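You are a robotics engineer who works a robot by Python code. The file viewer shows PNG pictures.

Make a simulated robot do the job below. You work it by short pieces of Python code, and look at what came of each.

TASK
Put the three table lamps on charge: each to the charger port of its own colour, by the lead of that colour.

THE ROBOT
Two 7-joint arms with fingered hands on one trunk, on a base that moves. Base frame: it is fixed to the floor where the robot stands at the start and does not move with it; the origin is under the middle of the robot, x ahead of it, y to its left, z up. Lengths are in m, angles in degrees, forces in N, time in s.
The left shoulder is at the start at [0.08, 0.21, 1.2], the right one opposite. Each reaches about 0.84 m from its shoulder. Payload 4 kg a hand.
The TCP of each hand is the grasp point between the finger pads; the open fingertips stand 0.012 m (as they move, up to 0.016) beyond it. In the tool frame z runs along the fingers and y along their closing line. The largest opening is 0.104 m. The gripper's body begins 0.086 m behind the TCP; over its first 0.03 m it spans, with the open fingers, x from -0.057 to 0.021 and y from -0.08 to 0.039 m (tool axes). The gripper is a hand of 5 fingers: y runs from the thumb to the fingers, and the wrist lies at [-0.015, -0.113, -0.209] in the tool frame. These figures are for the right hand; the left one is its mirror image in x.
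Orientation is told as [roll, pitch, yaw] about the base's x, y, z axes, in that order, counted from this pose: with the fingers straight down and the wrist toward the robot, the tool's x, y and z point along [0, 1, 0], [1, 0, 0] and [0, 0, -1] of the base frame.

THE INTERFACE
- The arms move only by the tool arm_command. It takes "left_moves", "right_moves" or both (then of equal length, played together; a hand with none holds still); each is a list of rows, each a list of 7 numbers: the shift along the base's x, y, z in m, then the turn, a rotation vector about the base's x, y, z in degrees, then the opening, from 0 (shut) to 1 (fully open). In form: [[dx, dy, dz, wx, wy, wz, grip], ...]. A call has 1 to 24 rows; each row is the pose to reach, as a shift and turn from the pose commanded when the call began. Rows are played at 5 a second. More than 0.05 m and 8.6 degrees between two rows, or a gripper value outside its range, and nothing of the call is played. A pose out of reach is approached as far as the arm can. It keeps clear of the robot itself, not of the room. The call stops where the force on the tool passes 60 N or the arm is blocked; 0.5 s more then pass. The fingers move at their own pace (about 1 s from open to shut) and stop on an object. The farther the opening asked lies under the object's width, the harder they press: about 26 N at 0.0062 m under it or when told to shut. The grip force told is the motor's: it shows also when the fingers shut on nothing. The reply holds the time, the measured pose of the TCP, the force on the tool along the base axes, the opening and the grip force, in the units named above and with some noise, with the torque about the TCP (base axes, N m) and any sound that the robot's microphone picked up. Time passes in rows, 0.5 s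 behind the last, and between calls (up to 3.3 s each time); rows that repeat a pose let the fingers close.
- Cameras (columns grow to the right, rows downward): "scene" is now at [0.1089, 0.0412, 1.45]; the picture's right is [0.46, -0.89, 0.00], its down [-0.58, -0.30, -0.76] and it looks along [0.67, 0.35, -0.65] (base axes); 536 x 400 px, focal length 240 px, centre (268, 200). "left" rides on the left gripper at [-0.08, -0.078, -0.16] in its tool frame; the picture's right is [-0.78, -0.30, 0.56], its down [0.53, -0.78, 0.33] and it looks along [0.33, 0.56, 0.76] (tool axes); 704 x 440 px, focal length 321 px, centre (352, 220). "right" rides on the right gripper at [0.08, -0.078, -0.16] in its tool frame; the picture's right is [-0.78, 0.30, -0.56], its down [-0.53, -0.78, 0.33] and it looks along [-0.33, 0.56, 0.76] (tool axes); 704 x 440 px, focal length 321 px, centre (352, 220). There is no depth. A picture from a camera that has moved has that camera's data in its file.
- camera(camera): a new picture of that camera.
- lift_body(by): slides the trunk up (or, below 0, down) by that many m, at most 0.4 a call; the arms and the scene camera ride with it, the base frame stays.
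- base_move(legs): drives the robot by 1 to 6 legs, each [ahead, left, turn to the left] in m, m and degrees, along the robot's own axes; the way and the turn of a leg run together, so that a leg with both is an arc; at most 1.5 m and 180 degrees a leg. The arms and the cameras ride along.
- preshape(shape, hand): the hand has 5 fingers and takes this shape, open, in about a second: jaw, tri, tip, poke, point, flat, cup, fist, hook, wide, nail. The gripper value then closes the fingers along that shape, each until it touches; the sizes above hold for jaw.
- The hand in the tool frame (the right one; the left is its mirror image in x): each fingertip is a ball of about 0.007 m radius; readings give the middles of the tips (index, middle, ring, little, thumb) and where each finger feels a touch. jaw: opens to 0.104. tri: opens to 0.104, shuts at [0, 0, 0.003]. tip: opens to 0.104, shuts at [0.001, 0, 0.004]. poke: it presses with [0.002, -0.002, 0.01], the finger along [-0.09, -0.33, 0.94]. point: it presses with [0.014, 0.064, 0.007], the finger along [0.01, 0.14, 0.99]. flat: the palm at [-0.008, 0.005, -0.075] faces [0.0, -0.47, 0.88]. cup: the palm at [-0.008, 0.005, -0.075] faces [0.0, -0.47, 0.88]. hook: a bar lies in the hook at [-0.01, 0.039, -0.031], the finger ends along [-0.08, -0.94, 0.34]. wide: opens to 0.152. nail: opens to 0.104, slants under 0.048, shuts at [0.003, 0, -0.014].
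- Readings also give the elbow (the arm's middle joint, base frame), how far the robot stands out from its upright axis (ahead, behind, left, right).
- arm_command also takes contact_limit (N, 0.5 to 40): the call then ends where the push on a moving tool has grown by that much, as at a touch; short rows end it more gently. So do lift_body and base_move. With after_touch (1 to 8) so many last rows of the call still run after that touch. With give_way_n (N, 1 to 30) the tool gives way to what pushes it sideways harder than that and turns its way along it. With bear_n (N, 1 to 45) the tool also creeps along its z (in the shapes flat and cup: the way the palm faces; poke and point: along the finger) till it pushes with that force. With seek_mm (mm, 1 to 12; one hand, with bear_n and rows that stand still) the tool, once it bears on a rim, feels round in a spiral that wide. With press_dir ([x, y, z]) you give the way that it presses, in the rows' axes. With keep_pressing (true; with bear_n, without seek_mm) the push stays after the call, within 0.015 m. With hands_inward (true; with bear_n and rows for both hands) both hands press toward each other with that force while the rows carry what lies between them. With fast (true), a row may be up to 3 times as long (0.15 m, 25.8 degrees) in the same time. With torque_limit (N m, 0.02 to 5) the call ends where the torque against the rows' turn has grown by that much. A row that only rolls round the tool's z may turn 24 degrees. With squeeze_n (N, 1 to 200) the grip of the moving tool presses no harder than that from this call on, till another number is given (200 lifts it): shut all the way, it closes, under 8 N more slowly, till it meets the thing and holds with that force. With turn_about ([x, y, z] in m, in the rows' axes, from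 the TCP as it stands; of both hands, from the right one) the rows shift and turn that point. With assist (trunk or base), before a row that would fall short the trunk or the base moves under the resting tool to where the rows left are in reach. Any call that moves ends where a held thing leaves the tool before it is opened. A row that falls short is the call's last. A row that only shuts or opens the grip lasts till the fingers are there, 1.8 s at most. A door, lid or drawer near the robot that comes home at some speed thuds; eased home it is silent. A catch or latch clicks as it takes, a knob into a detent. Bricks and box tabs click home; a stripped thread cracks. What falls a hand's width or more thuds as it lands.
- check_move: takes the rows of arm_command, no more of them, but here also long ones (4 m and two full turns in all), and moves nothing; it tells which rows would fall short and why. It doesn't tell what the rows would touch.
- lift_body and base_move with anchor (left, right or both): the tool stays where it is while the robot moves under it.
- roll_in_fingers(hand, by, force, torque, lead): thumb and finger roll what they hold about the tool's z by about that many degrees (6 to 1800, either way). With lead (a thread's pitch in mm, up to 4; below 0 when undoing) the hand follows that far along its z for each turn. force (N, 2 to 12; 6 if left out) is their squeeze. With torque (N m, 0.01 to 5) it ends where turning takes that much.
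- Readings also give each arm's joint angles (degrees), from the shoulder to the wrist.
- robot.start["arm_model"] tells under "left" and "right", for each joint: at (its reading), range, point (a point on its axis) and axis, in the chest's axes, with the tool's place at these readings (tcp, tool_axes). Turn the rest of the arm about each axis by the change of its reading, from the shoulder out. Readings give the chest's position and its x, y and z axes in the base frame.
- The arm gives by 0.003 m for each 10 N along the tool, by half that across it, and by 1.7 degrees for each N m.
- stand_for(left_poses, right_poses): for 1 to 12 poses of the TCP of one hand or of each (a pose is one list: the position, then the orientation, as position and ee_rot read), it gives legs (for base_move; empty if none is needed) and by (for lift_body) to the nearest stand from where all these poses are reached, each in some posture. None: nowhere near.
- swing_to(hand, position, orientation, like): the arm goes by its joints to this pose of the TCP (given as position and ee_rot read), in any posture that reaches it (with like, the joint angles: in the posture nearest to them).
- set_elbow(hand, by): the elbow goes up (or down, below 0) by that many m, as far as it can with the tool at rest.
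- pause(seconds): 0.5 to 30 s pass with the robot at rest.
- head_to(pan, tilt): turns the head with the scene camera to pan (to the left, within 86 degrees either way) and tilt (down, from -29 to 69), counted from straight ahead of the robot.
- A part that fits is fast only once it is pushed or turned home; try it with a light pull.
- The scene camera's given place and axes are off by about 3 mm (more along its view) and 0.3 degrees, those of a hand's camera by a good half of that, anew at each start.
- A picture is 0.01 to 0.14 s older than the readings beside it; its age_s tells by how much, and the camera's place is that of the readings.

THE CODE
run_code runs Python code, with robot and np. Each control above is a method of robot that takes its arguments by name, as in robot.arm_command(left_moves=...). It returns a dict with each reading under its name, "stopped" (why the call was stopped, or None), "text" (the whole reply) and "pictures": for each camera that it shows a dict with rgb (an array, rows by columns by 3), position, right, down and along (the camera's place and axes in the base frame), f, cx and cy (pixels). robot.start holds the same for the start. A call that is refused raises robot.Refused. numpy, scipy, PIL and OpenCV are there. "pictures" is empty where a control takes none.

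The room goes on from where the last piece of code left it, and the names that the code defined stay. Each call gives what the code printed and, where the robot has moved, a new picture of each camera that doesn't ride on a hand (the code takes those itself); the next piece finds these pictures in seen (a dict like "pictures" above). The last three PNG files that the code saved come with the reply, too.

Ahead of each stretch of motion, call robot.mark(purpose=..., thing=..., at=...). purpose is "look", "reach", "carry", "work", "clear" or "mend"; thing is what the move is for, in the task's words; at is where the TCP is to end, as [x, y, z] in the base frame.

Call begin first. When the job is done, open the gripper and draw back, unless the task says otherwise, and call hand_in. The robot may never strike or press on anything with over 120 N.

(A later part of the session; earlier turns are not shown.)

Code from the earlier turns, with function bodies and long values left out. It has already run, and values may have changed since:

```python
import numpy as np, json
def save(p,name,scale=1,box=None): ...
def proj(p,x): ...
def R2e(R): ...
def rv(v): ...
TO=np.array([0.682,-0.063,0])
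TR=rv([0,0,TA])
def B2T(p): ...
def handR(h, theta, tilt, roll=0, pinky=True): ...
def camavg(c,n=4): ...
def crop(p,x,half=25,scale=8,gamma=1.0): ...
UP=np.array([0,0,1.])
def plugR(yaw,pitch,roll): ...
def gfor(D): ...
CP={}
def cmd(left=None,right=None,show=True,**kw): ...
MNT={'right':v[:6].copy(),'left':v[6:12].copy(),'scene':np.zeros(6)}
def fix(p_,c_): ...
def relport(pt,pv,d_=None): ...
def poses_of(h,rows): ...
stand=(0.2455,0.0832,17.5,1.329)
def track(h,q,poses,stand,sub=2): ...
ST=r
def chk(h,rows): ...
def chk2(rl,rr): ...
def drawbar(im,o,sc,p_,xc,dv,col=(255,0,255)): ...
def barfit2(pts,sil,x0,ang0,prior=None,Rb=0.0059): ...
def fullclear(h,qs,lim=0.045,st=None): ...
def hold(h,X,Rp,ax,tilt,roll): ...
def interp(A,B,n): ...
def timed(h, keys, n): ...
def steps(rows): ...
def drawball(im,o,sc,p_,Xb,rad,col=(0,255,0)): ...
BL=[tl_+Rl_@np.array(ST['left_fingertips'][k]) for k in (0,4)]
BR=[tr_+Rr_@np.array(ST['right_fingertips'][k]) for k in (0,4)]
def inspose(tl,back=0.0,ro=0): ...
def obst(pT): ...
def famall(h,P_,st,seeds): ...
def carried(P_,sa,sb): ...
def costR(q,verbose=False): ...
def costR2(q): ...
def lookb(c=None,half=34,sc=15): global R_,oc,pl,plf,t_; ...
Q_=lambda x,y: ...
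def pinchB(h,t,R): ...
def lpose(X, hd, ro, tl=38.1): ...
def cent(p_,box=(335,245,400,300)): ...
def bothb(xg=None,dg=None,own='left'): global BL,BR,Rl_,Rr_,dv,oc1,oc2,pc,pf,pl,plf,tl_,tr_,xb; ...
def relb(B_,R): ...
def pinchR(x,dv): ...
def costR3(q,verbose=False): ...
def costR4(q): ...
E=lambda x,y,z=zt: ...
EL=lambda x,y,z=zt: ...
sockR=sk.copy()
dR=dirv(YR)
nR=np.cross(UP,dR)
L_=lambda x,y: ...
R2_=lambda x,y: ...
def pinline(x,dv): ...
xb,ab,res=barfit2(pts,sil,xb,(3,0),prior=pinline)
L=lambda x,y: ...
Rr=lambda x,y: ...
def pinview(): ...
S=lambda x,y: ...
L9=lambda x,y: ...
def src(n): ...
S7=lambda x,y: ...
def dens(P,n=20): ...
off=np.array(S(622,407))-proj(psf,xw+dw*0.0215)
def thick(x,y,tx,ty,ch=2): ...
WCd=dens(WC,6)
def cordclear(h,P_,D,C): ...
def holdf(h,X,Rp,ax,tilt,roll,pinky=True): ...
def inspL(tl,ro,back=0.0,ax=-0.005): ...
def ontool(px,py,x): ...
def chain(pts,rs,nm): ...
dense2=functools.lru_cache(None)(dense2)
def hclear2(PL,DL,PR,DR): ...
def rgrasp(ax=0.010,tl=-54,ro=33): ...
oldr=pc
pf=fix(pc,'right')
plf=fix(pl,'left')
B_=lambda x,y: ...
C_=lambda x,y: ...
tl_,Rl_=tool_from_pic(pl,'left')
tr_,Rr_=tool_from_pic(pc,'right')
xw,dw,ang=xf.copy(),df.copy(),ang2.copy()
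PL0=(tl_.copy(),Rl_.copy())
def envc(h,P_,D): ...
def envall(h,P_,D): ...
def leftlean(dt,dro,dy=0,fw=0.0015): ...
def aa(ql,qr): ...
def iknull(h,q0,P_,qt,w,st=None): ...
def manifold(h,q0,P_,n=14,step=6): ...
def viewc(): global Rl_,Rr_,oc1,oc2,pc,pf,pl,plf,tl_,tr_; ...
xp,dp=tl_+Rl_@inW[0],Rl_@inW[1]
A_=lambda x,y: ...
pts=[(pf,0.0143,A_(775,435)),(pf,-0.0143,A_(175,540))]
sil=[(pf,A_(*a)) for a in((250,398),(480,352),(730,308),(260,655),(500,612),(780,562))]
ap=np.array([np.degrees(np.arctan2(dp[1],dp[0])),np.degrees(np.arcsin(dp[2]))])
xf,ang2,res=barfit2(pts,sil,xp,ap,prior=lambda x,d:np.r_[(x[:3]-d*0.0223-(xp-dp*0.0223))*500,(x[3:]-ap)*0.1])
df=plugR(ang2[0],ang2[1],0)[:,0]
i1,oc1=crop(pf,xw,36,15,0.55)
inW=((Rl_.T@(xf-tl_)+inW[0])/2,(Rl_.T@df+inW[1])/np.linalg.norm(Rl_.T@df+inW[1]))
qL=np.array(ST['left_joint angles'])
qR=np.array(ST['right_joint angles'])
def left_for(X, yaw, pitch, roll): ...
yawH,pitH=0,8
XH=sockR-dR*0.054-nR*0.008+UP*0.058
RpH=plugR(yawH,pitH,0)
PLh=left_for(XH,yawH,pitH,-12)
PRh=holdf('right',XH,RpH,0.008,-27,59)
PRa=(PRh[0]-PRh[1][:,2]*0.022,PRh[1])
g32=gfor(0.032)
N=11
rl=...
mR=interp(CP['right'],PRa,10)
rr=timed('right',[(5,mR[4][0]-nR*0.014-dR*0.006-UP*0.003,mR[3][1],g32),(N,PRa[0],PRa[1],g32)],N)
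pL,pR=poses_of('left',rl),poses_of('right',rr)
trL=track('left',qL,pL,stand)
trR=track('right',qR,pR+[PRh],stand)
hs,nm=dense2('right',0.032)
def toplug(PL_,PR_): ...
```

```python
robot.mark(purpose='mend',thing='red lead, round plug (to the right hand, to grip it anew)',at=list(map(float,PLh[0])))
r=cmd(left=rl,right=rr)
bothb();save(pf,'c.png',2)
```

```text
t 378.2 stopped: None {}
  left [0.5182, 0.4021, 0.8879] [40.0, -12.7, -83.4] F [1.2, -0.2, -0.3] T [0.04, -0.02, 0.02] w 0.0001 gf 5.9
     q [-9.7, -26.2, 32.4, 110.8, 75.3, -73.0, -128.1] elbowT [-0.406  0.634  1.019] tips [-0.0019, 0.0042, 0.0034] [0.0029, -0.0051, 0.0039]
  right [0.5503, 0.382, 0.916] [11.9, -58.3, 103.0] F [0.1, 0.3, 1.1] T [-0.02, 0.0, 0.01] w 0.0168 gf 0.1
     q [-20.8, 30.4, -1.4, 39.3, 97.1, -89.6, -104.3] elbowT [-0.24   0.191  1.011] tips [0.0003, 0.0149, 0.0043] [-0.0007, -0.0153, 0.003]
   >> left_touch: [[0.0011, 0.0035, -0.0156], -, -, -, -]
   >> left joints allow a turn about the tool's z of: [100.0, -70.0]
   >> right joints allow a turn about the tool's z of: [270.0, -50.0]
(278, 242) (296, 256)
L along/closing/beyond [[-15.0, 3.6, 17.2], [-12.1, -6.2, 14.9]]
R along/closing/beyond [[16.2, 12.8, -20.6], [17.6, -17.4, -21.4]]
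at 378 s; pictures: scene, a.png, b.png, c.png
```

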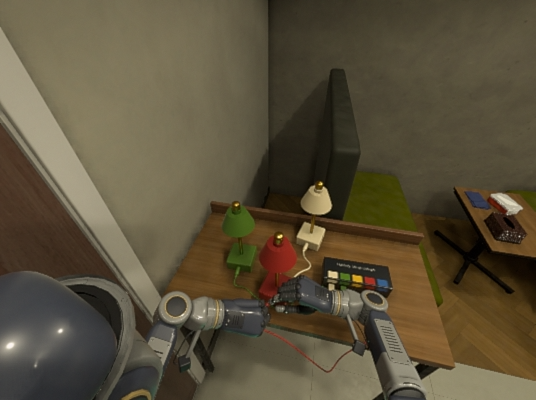

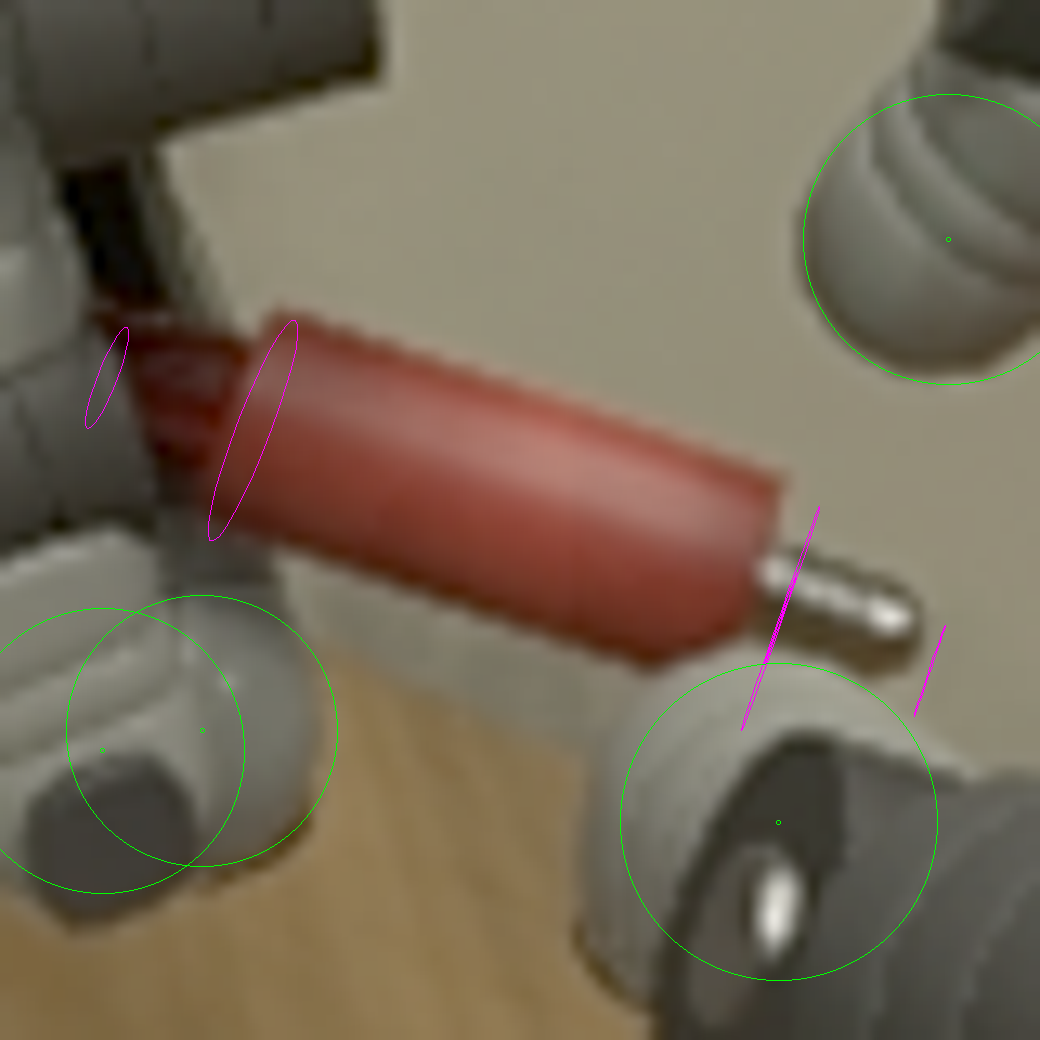

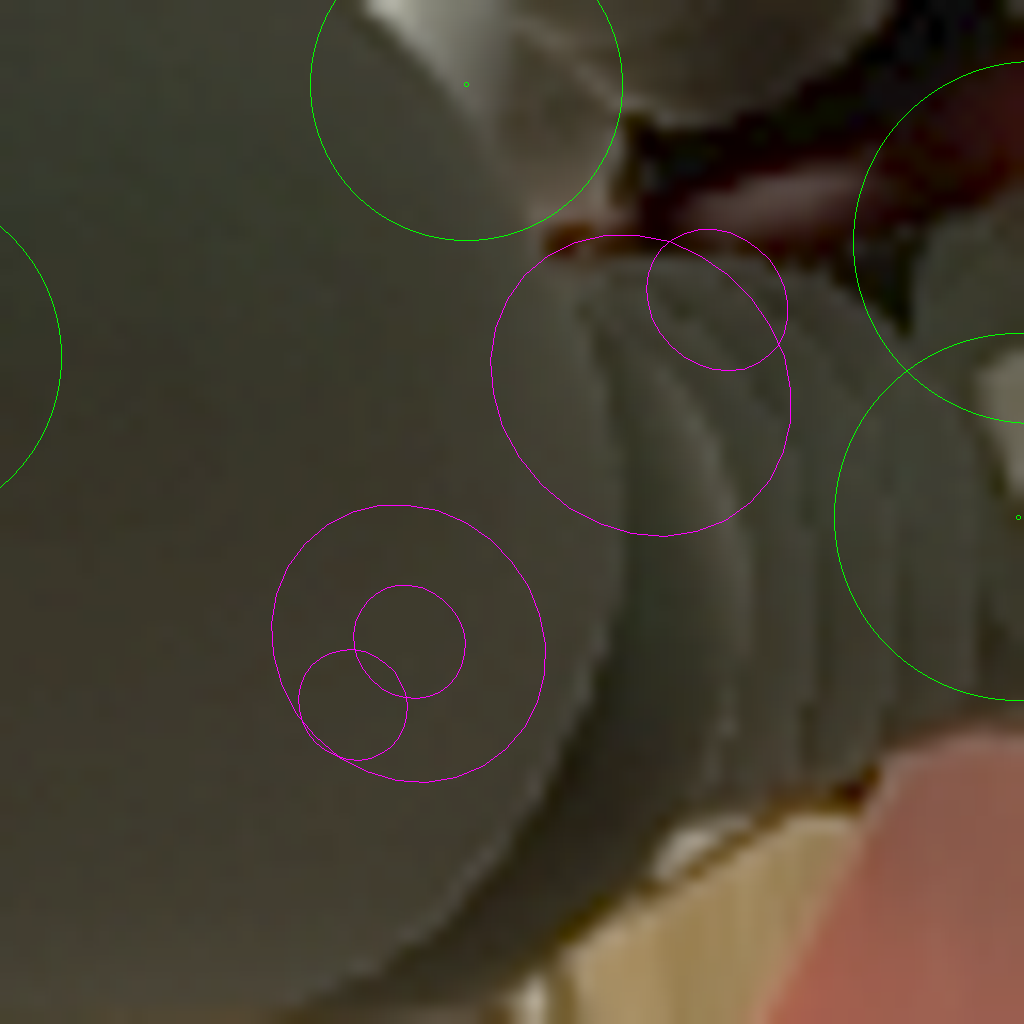

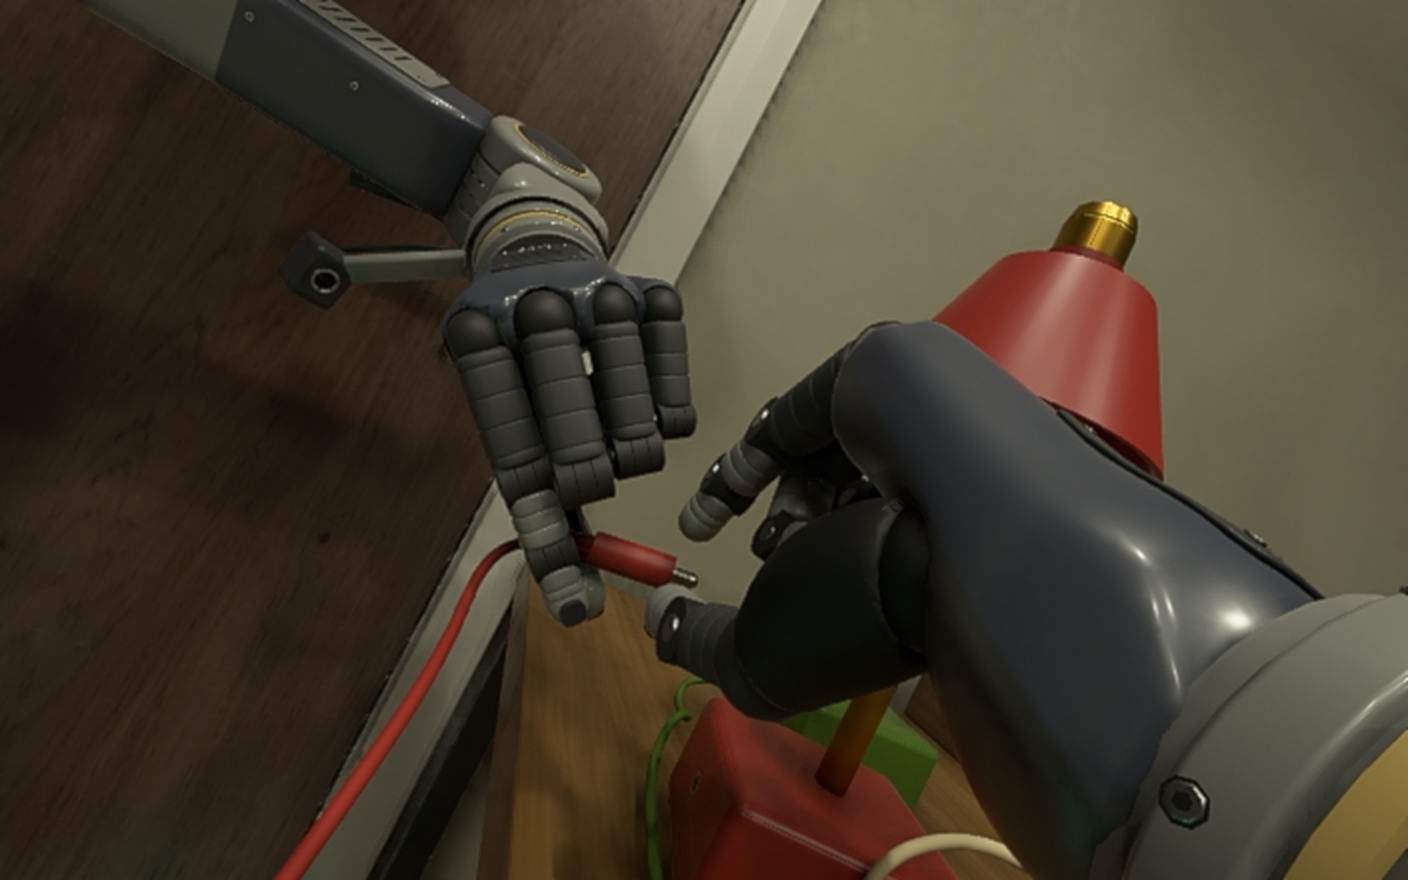

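```python
def carrycam(p_,Pa,Pb):
    Rm=Pb[1]@Pa[1].T;q=dict(p_);q['position']=Pb[0]+Rm@(np.array(p_['position'])-Pa[0])
    for k in('right','down','along'): q[k]=Rm@np.array(p_[k])
    return q
po=carrycam(fix(oldr,'right'),PL0,(tl_,Rl_));Ao=lambda x,y:(292+x/15,242+y/15);A_=lambda x,y:(oc1[0]+x/13,oc1[1]+y/13)
pts=[(pf,0.0143,A_(750,585)),(pf,0.0226,A_(915,640)),(pf,-0.0143,A_(240,420)),(po,0.0143,Ao(738,482)),(po,0.0226,Ao(918,492))]
sil=[(pf,A_(*a)) for a in((290,306),(540,390),(780,470),(260,540),(450,605),(640,668))]+[(po,Ao(*a)) for a in((310,345),(690,352),(245,590),(725,612))]
xf,ab,res=barfit2(pts,sil,xb,(0,8));df=plugR(ab[0],ab[1],0)[:,0];print(ab,res,(xf-xb)*1e3,Rl_.T@(xf-tl_),Rl_.T@df)
ps_=camavg('scene',8);psf=fix(ps_,'scene') if 'scene' in MNT else ps_;i3,oc3=crop(psf,xf,16,30,0.6);oo3=np.array(oc3)-off
i3.save('b.png');drawbar(i3,oo3,30,psf,xf,df)
for b_ in BR+BL: drawball(i3,oo3,30,psf,b_,0.007)
i3.save('c.png')
i1,oc1=crop(pf,xb,40,13,0.6);drawbar(i1,oc1,13,pf,xf,df).save('a.png')
```

```text
[-2.05935982  9.50330572] [ 1.4  0.3  0.7  0.  -0.2 -0.6 -0.8  0.1 -1.1 -0.   0.  -0.1 -0.2 -0.4 -0.3 -0.3 -0.4  0.2 -0.1  0. ] [-1.18472505 -0.81729357  0.83501591] [ 0.01986863  0.00357426 -0.00363926] [0.82832525 0.18038111 0.53041487]
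at 378 s; pictures: b.png, c.png, a.png
```

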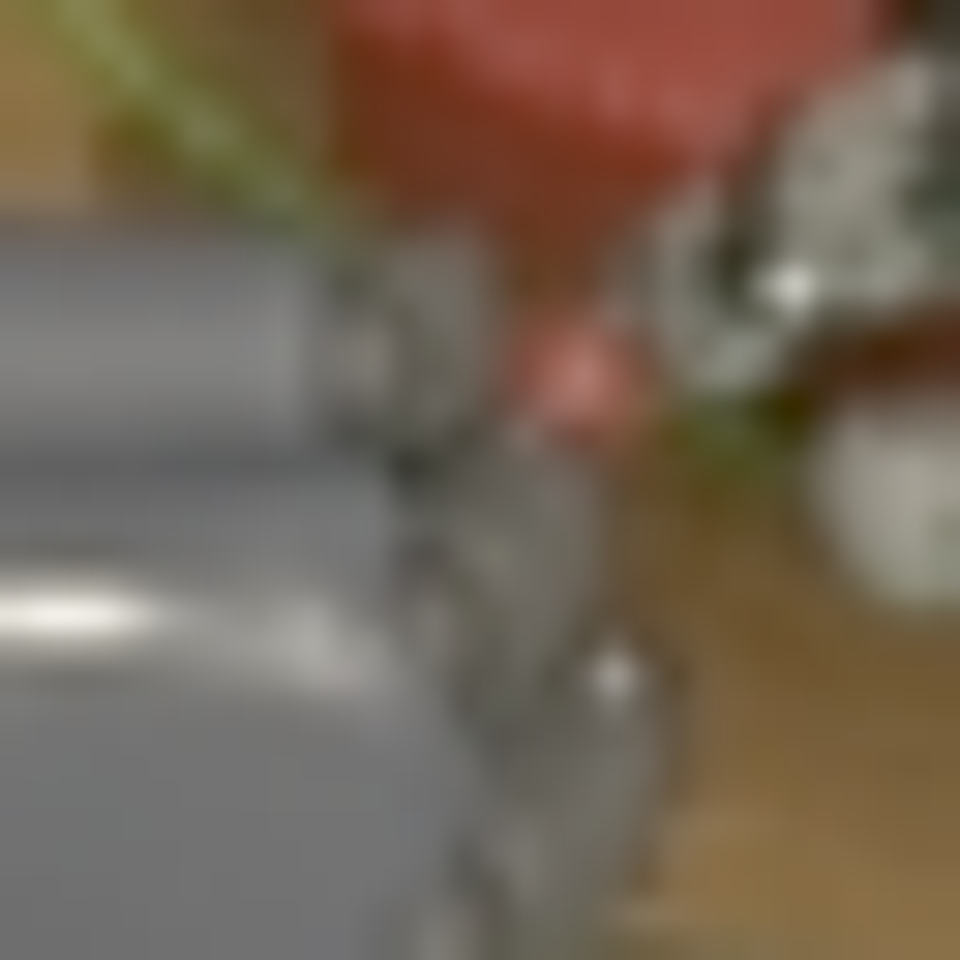

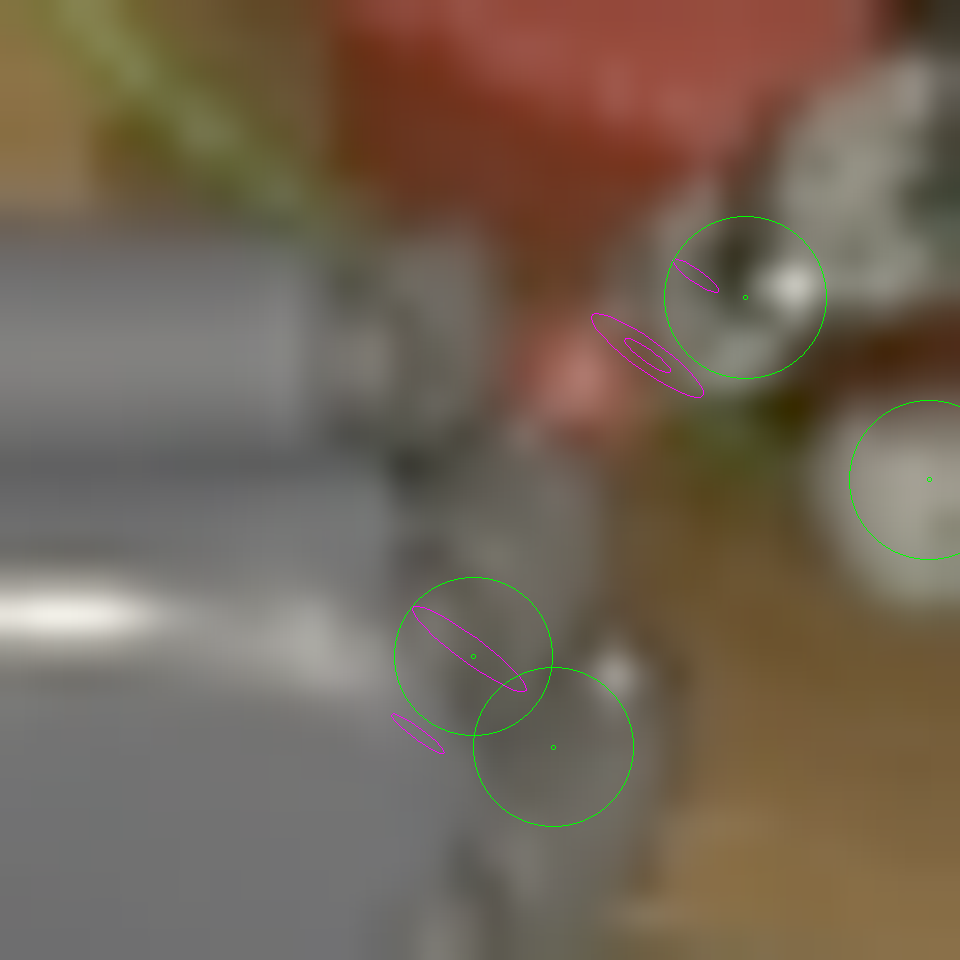

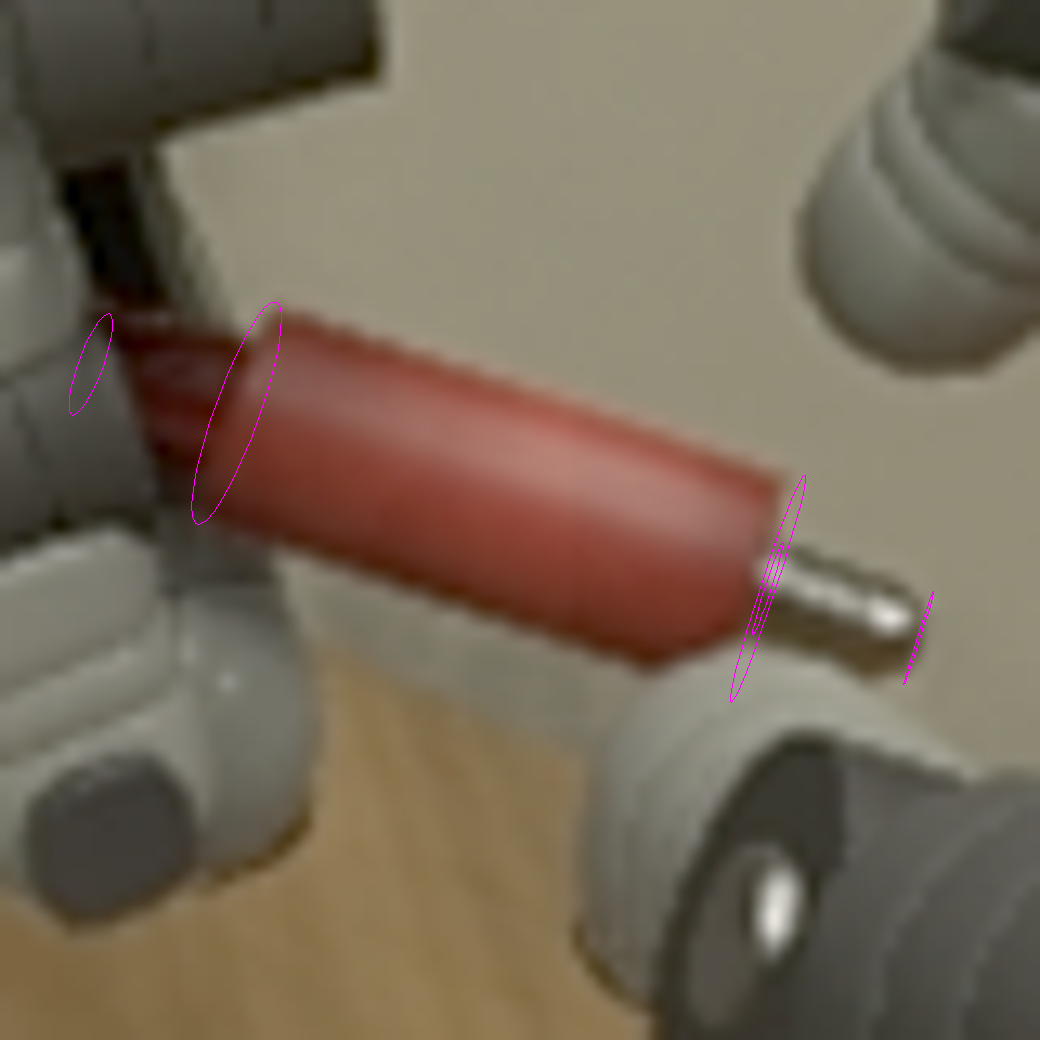

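```python
xf=xf-df*0.0006;inB=inW=(Rl_.T@(xf-tl_),Rl_.T@df)
PRh=holdf('right',xf,plugR(ab[0],ab[1],0),0.0078,-26,59);PRh=(PRh[0]+PRh[1][:,2]*0.0008+PRh[1][:,1]*0.0003,PRh[1])
CP['right']=(tr_.copy(),CP['right'][1])
rr=timed('right',[(5,PRh[0],PRh[1],g32)],5);rr+=[rr[-1][:6]+[0.0]]
print([hclear2((tl_,Rl_),0.008,P_,0.032) for P_ in poses_of('right',rr)][-2:],[toplug((tl_,Rl_),P_) for P_ in poses_of('right',rr)],envall('right',PRh,0.03));c_=chk('right',rr);print(c_)
if c_.startswith('every'):
    robot.mark(purpose='mend',thing='red lead, round plug (right hand holds it)',at=list(map(float,PRh[0])))
    r=cmd(right=rr,squeeze_n=6);bothb()
```

```text
[(3.5, 'R1.00', 'iDIP'), (3.5, 'R1.00', 'iDIP')] [14.5, 11.5, 9.3, 8.2, 7.7, 7.7] {'red shade': (21.3, 'MCP')}
every row is in reach
t 380.6 stopped: None {}
  right [0.5406, 0.3999, 0.9086] [8.5, -57.8, 103.2] F [-1.6, -0.3, 1.6] T [0.03, 0.02, -0.01] w 0.0071 gf 6.5
     q [-23.8, 27.8, -0.9, 42.1, 97.9, -84.4, -106.3] elbowT [-0.253  0.198  1.005] tips [0.0003, 0.0104, 0.0038] [-0.0003, -0.0124, 0.004]
   >> left_touch: [[0.0003, 0.0044, -0.0148], -, -, -, -]
   >> right_touch: [[0.0005, 0.0052, 0.0046], -, -, -, [0.0001, -0.0058, 0.0036]]
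   >> right joints allow a turn about the tool's z of: [270.0, -70.0]
(290, 239) (296, 254)
L along/closing/beyond [[-13.6, 3.2, 17.7], [-11.0, -6.7, 15.5]]
R along/closing/beyond [[8.3, 12.0, 0.2], [8.7, -10.8, 0.7]]
at 381 s; pictures: scene, a.png, b.png
```

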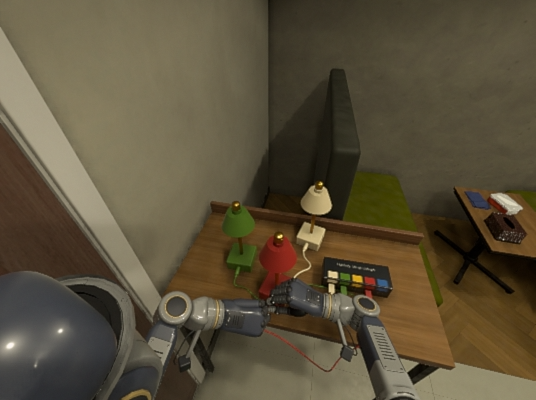

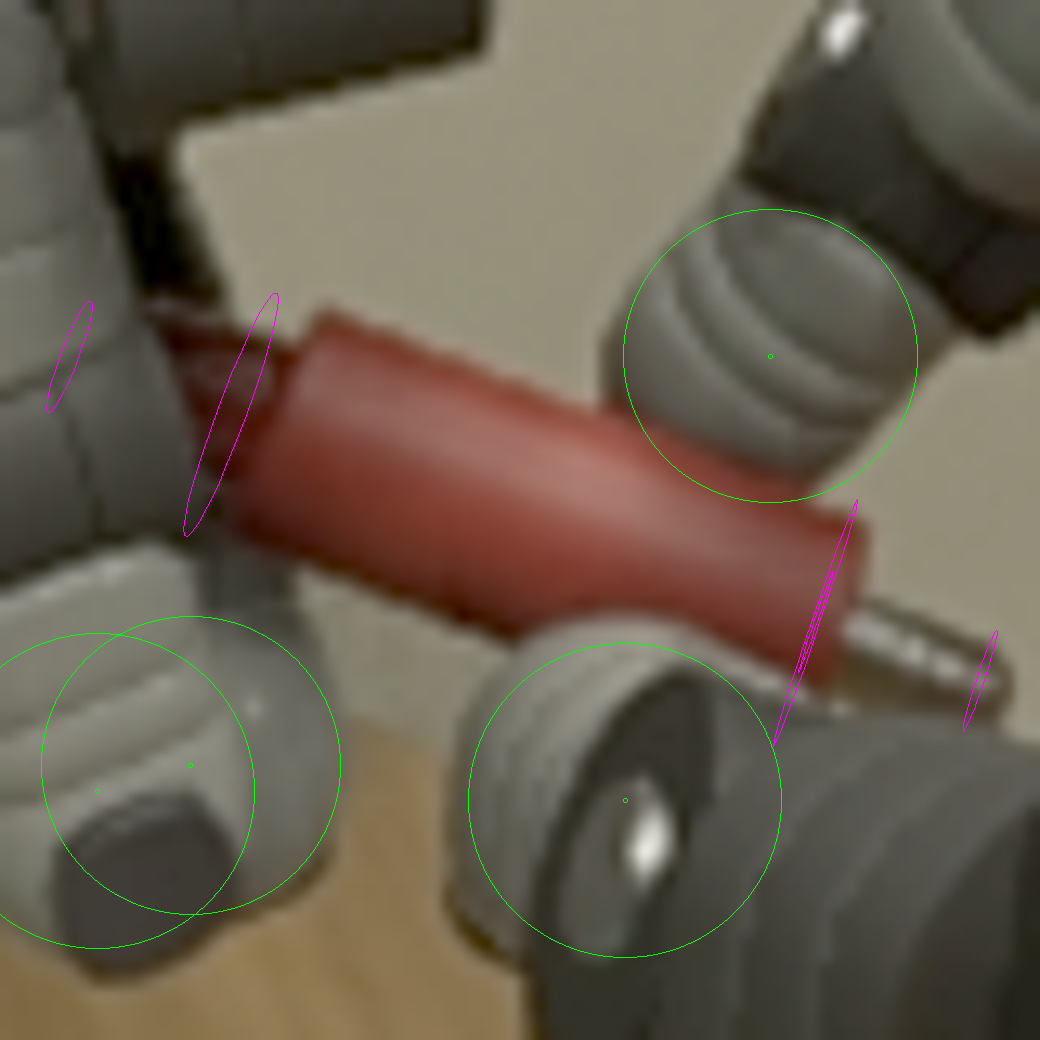

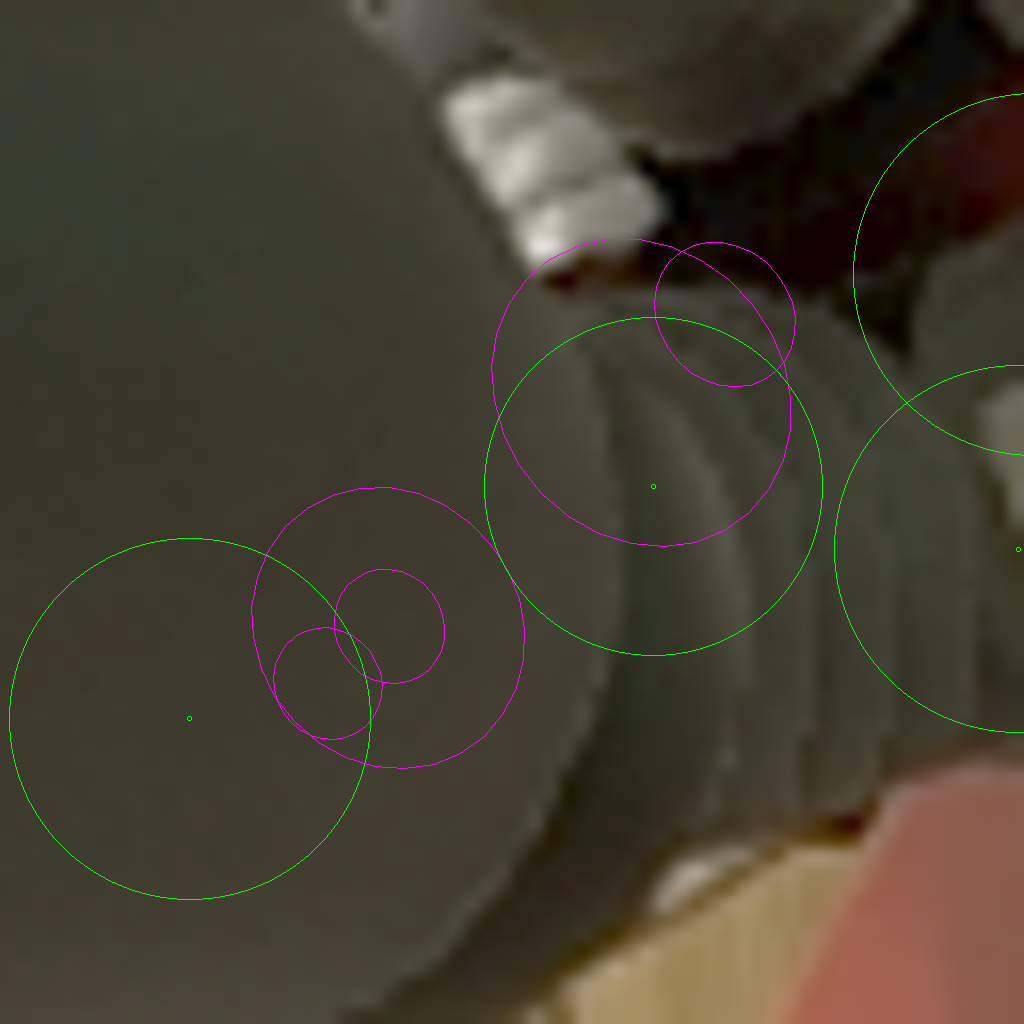

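```python
A_=lambda x,y:(oc1[0]+x/13,oc1[1]+y/13)
pts=[(pf,0.0143,A_(840,632)),(pf,0.0226,A_(1005,695)),(pf,-0.0143,A_(268,425))];sil=[(pf,A_(*a)) for a in ((335,308),(590,402),(865,515),(290,562),(500,643))]
def pinchR(x,dv):
    m=(BR[0]+BR[1])/2;y=(BR[0]-BR[1])/np.linalg.norm(BR[0]-BR[1]);n=np.cross(dv,y)
    return np.r_[((x[:3]-m)@y-0.0003)*600,(x[:3]-m)@n*1500,(x[3]-ab[0])*0.15]
xb,ab2,res=barfit2(pts,sil,xb,ab,prior=pinchR);dv=plugR(ab2[0],ab2[1],0)[:,0];print(B2T(xb).round(4),ab2,res,relb(BR,Rr_),relb(BL,Rl_))
inBR=(Rr_.T@(xb-tr_),Rr_.T@dv);xL=tl_+Rl_@inB[0];print((xb-xL)*1e3)
qL=np.array(ST['left_joint angles']);CP['left']=(tl_.copy(),CP['left'][1])
for tl,ro in ((33,-15),(35,-15),(33,-20)):
    PL2=hold('left',xb,plugR(ab2[0],ab2[1],0),-0.0058,tl,ro);print(tl,ro,hclear2(PL2,0.032,(tr_,Rr_),0.023),hclear2(PL2,0.023,(tr_,Rr_),0.023),hclear2(PL2,0.023,(tr_,Rr_),0.032))
PL2=hold('left',xb,plugR(ab2[0],ab2[1],0),-0.0058,34,-16)
rl=[[0]*6+[g32]]+timed('left',[(6,PL2[0],PL2[1],g32)],6)
for w in rl: w[6]=g32
hsL,nmL=dense2('left',0.032);pp=np.array([xb+dv*s for s in np.linspace(-0.0143,0.014,13)])
print([hclear2(P_,0.032,(tr_,Rr_),0.023)[0] for P_ in poses_of('left',rl)],[float(round((np.linalg.norm((P_[0]+hsL[:,:3]@P_[1].T)[:,None]-pp[None],axis=2)-hsL[:,3][:,None]).min()*1e3-5.9,1)) for P_ in poses_of('left',rl)])
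trL=track('left',qL,poses_of('left',rl),stand);print(trL[-1],fullclear('left',[t[0] for t in trL],0.07),steps(rl),chk('left',rl))
```

```text
[-0.0031  0.4896  0.9039] [-4.22028317  8.79281551] [ 0.   0.2  0.4  0.3 -0.4 -0.5 -0.   0.  -0.7 -0.3 -0.2 -0.3 -0.2 -0.3] [[6.7, 11.8, -0.4], [7.8, -10.9, 0.1]] [[-14.4, 4.5, 18.1], [-12.2, -5.5, 15.8]]
[1.28831202 0.81046359 0.16618494]
33 -15 (4.6, 'itip', 'ttip-tIP') (2.9, 'itip', 'ttip') (4.0, 'R1.00', 'iDIP-iPIP')
35 -15 (4.6, 'itip', 'ttip-tIP') (2.9, 'itip', 'ttip') (5.1, 'itip', 'ttip')
33 -20 (5.4, 'itip', 'ttip-tIP') (3.5, 'itip', 'ttip') (4.2, 'R1.00', 'iDIP-iPIP')
[5.8, 5.7, 4.6, 3.6, 3.6, 4.3, 4.8] [3.9, 4.6, 5.8, 4.3, 2.8, 2.2, 2.1]
(array([ -15.,  -14.,   46.,  103.,   77.,  -94., -134.]), array([-0.356,  0.612,  0.994]), 0.0001) {'red shade': (0.049, 13, 6), 'red base': (0.057, 5, 0), 'table': (0.053, 5, 1), 'handle': (0.03, 32, 5)} (np.float64(0.005), np.float64(3.1)) every row is in reach
at 381 s; pictures: scene
```

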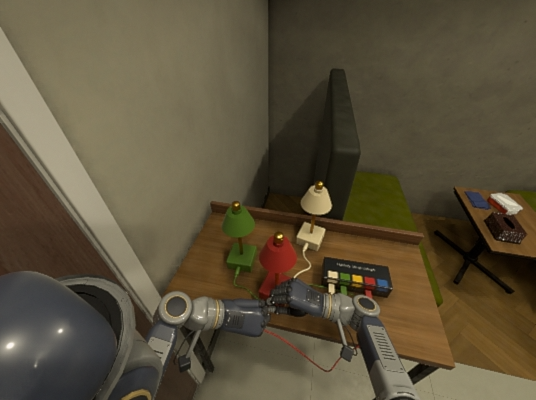

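```python
robot.mark(purpose='mend',thing='red lead, round plug (left grips its barrel anew)',at=list(map(float,PL2[0])))
r=cmd(left=rl);bothb(own='right')
```

```text
t 383.2 stopped: None {}
  left [0.5229, 0.4052, 0.9055] [42.8, -15.6, -96.6] F [0.8, 0.0, 0.2] T [0.01, 0.0, -0.02] w 0.0147 gf 0.0
     q [-14.4, -14.9, 45.2, 104.5, 77.1, -94.1, -133.3] elbowT [-0.357  0.613  0.995] tips [-0.0004, 0.0162, 0.0032] [-0.0007, -0.0158, 0.0033]
   >> right_touch: [[0.0017, 0.0049, 0.0047], -, -, -, [-0.0003, -0.0077, 0.0039]]
   >> left joints allow a turn about the tool's z of: [60.0, -180.0]
(292, 239) (326, 251)
L along/closing/beyond [[-6.3, 15.8, -0.6], [-6.5, -16.2, -0.4]]
R along/closing/beyond [[6.7, 11.8, -0.4], [7.8, -10.9, 0.1]]
at 383 s; pictures: scene, a.png, b.png
```

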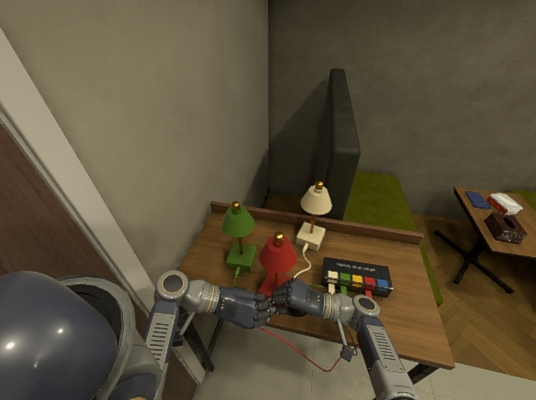

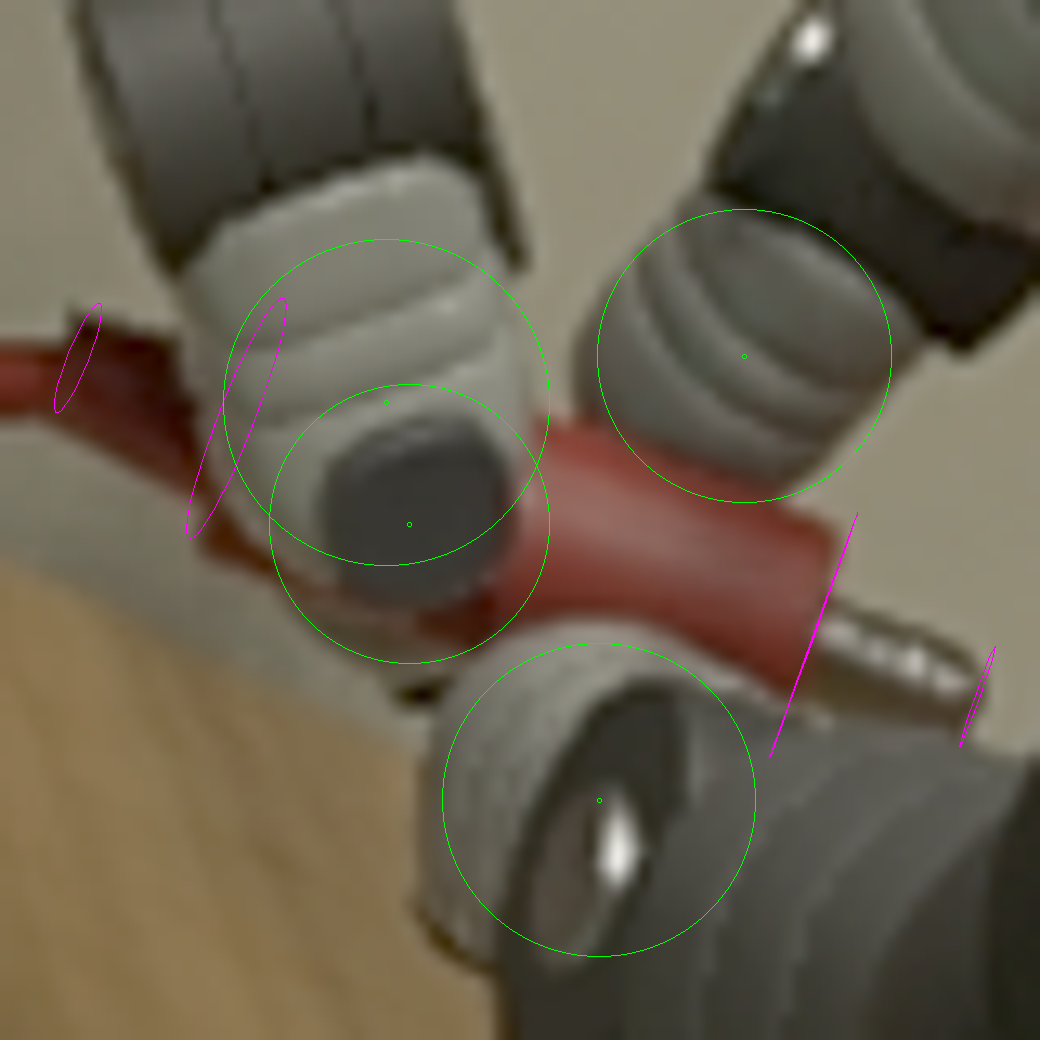

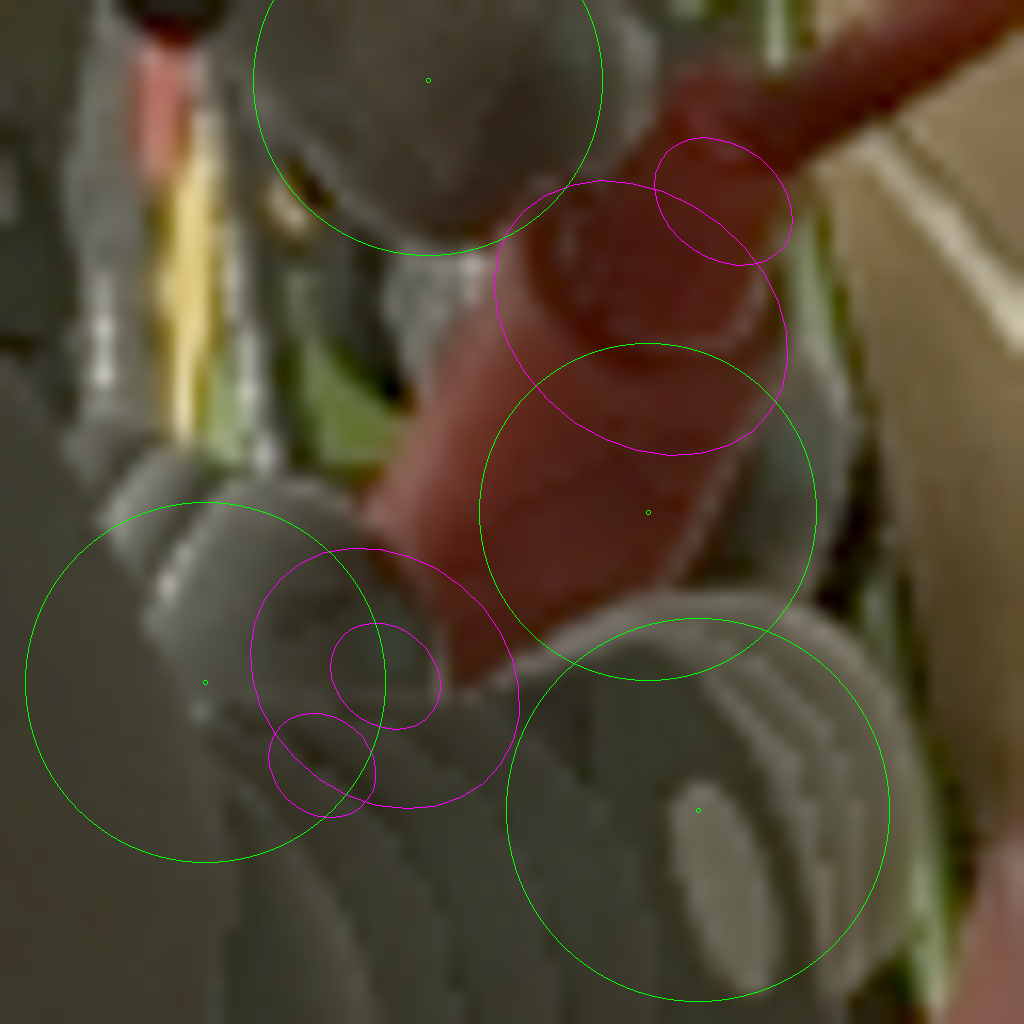

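```python
i2,oc2=crop(plf,(364,278),30,17,0.45);i2.save('b.png');print(oc2)
i1,oc1=crop(pf,(325,275),34,15,0.55);i1.save('a.png');print(oc1)
B0=lambda x,y:(326+x/16,251+y/16)
pts=[(plf,-0.0143,B0(640,265)),(plf,-0.0223,B0(735,122))];sil=[(plf,B0(*a)) for a in ((478,305),(412,408),(372,487),(745,452),(682,568))]
los=(xb-plf['position']);los/=np.linalg.norm(los);dv0=dv.copy();xb0=xb.copy()
for dd in (-0.004,-0.002,0,0.002,0.004):
    x_,a_,res=barfit2(pts,sil,xb0,ab2,prior=lambda x,d:np.r_[((x[:3]-xb0)@los-dd)*5000,(x[3:]-ab2)*0.3]);xb,dv=x_,plugR(a_[0],a_[1],0)[:,0]
    print(dd,a_.round(1),res,relb(BL,Rl_),((x_-xb0)*1e3).round(1),(proj(pf,x_)-proj(pf,xb0)).round(1))
xb,dv=xb0,dv0
```

```text
(334, 248)
(291, 241)
-0.004 [-0.9  5.3] [ 1.4 -0.1 -0.2  0.7 -0.9 -0.1  0.   0.2  0.4 -0.   1.  -1. ] [[-3.3, 16.8, -0.1], [-1.3, -15.1, 0.1]] [-4.   1.6 -0.6] [-6.2 -2.7]
-0.002 [-0.8  5.4] [ 1.4 -0.1 -0.2  0.7 -0.8  0.   0.1  0.3  0.5 -0.   1.  -1. ] [[-4.9, 15.8, -1.0], [-2.8, -16.1, -0.8]] [-2.5  0.4 -1.1] [-4.5 -0.5]
0 [-0.8  5.6] [ 1.4 -0.1 -0.2  0.8 -0.7  0.1  0.1  0.4  0.6 -0.   1.  -1. ] [[-6.4, 14.9, -2.0], [-4.2, -17.1, -1.7]] [-1.  -0.8 -1.5] [-2.7  1.6]
0.002 [-0.7  5.7] [ 1.4 -0.2 -0.2  0.8 -0.6  0.2  0.2  0.5  0.7 -0.   1.1 -0.9] [[-7.9, 13.9, -2.9], [-5.7, -18.0, -2.6]] [ 0.6 -2.  -1.9] [-0.9  3.8]
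0.004 [-0.6  5.8] [ 1.4 -0.2 -0.2  0.9 -0.5  0.2  0.3  0.6  0.9 -0.   1.1 -0.9] [[-9.4, 12.9, -3.8], [-7.2, -19.0, -3.5]] [ 2.1 -3.2 -2.4] [0.9 6.1]
at 383 s; pictures: b.png, a.png
```

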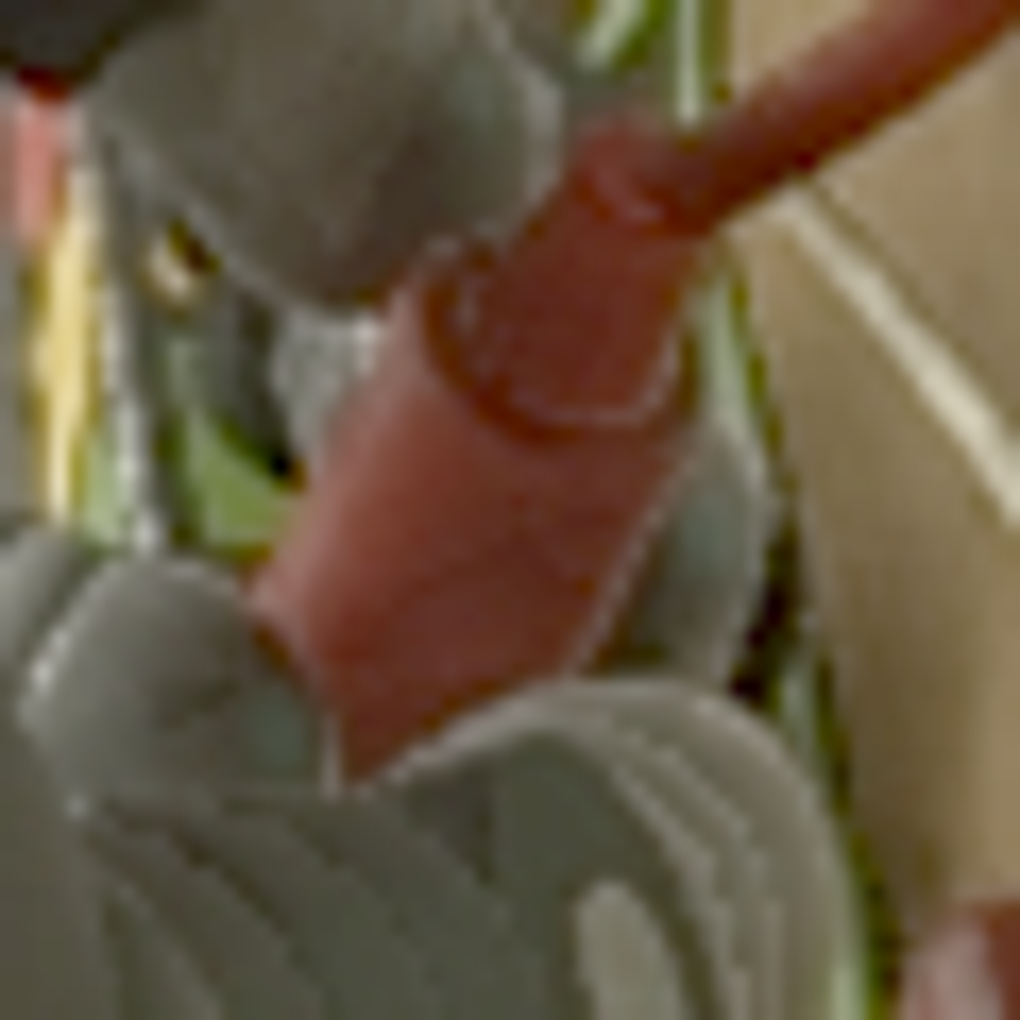

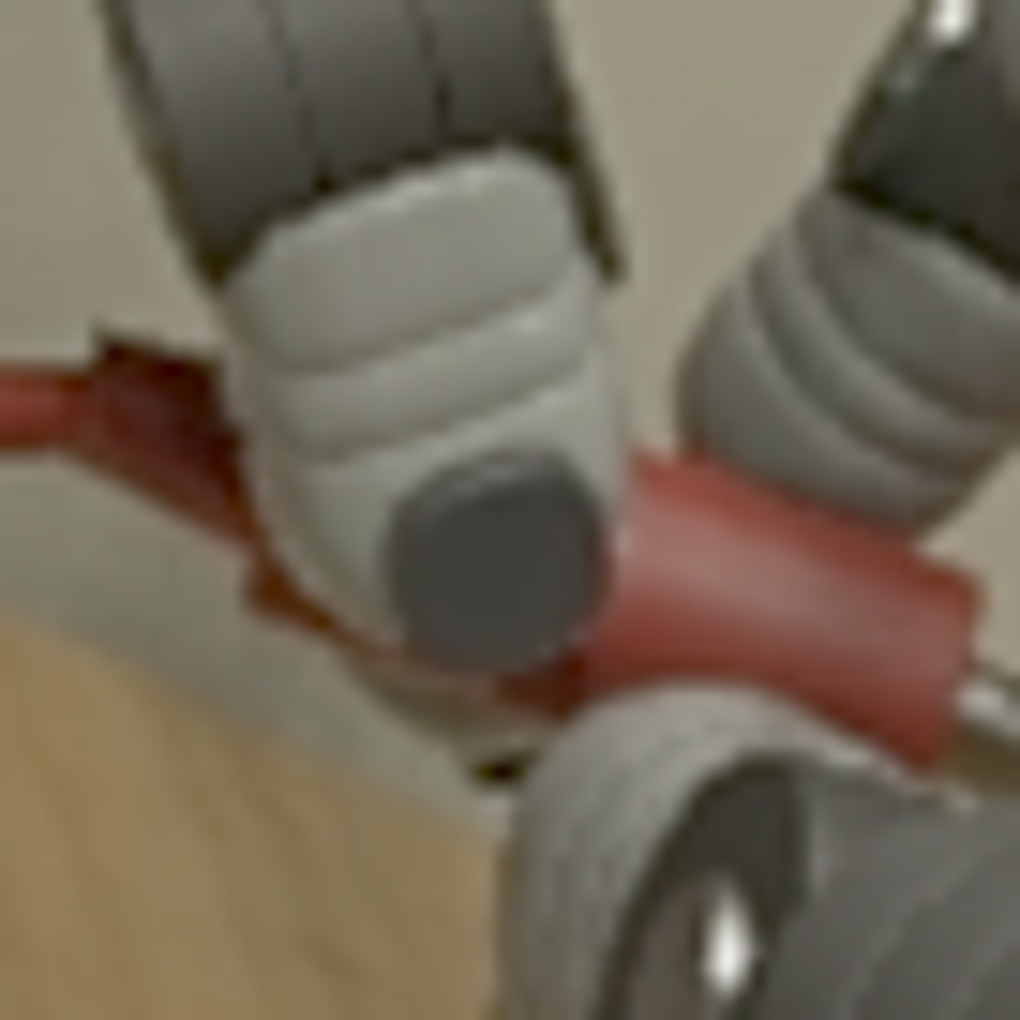

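```python
r0=robot.camera(camera='right');print([k for k in r0.keys()])
for _ in range(4):
    r0=robot.camera(camera='right');print(r0.get('right_touch'),r0.get('right_fingertips',[0])[0],r0.get('left_position'))
print(MNT)
```

```text
['stopped', 'text', 'taken', 'pictures']
None 0 None
None 0 None
None 0 None
None 0 None
{'right': array([-1.40702504, -0.35821752,  1.43385802,  0.02883449, -0.00635468,  0.05339433]), 'left': array([ 0.18700174,  0.71226961, -2.6306737 ,  0.07399466,  0.14219681,  0.01800358]), 'scene': array([0., 0., 0., 0., 0., 0.])}
at 383 s; pictures: none, as the robot has not moved
```

```python
nL=np.cross(dv,Rl_[:,1]);nL/=np.linalg.norm(nL);nL*=np.sign(nL@Rl_[:,2])
sh=Rl_[:,1]*0.0012+nL*0.0003+dv*0.0005
r=cmd(left=[list(sh)+[0,0,0,g32],list(sh)+[0,0,0,0.0]],squeeze_n=6)
TL=[]
def touchoff(h='left',d_=None):
    T=ST.get(h+'_touch');print(T,ST[h+'_fingertips'][0],ST[h+'_fingertips'][4])
touchoff();bothb(own='right')
```

```text
t 384.5 stopped: None {}
  left [0.525, 0.4037, 0.9055] [42.7, -15.6, -96.5] F [0.8, 0.3, -0.8] T [-0.05, -0.02, 0.05] w 0.0062 gf 6.4
     q [-14.4, -14.9, 44.9, 104.6, 76.9, -93.7, -133.0] elbowT [-0.357  0.613  0.995] tips [-0.0013, 0.0108, 0.0045] [0.0009, -0.0116, 0.0025]
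   >> left_touch: [[-0.0012, 0.0057, 0.0043], -, -, -, [0.0, -0.006, 0.0039]]
   >> right_touch: [[0.0003, 0.005, 0.0039], -, -, -, [0.0004, -0.0068, 0.0036]]
   >> left joints allow a turn about the tool's z of: [60.0, -180.0]
[[-0.0012, 0.0057, 0.0043], None, None, None, [0.0, -0.006, 0.0039]] [-0.0013, 0.0108, 0.0045] [0.0009, -0.0116, 0.0025]
(292, 239) (325, 254)
L along/closing/beyond [[-6.9, 12.3, 1.8], [-6.2, -10.1, -1.1]]
R along/closing/beyond [[6.6, 10.7, -0.6], [7.9, -11.5, -1.0]]
at 384 s; pictures: scene, a.png, b.png
```

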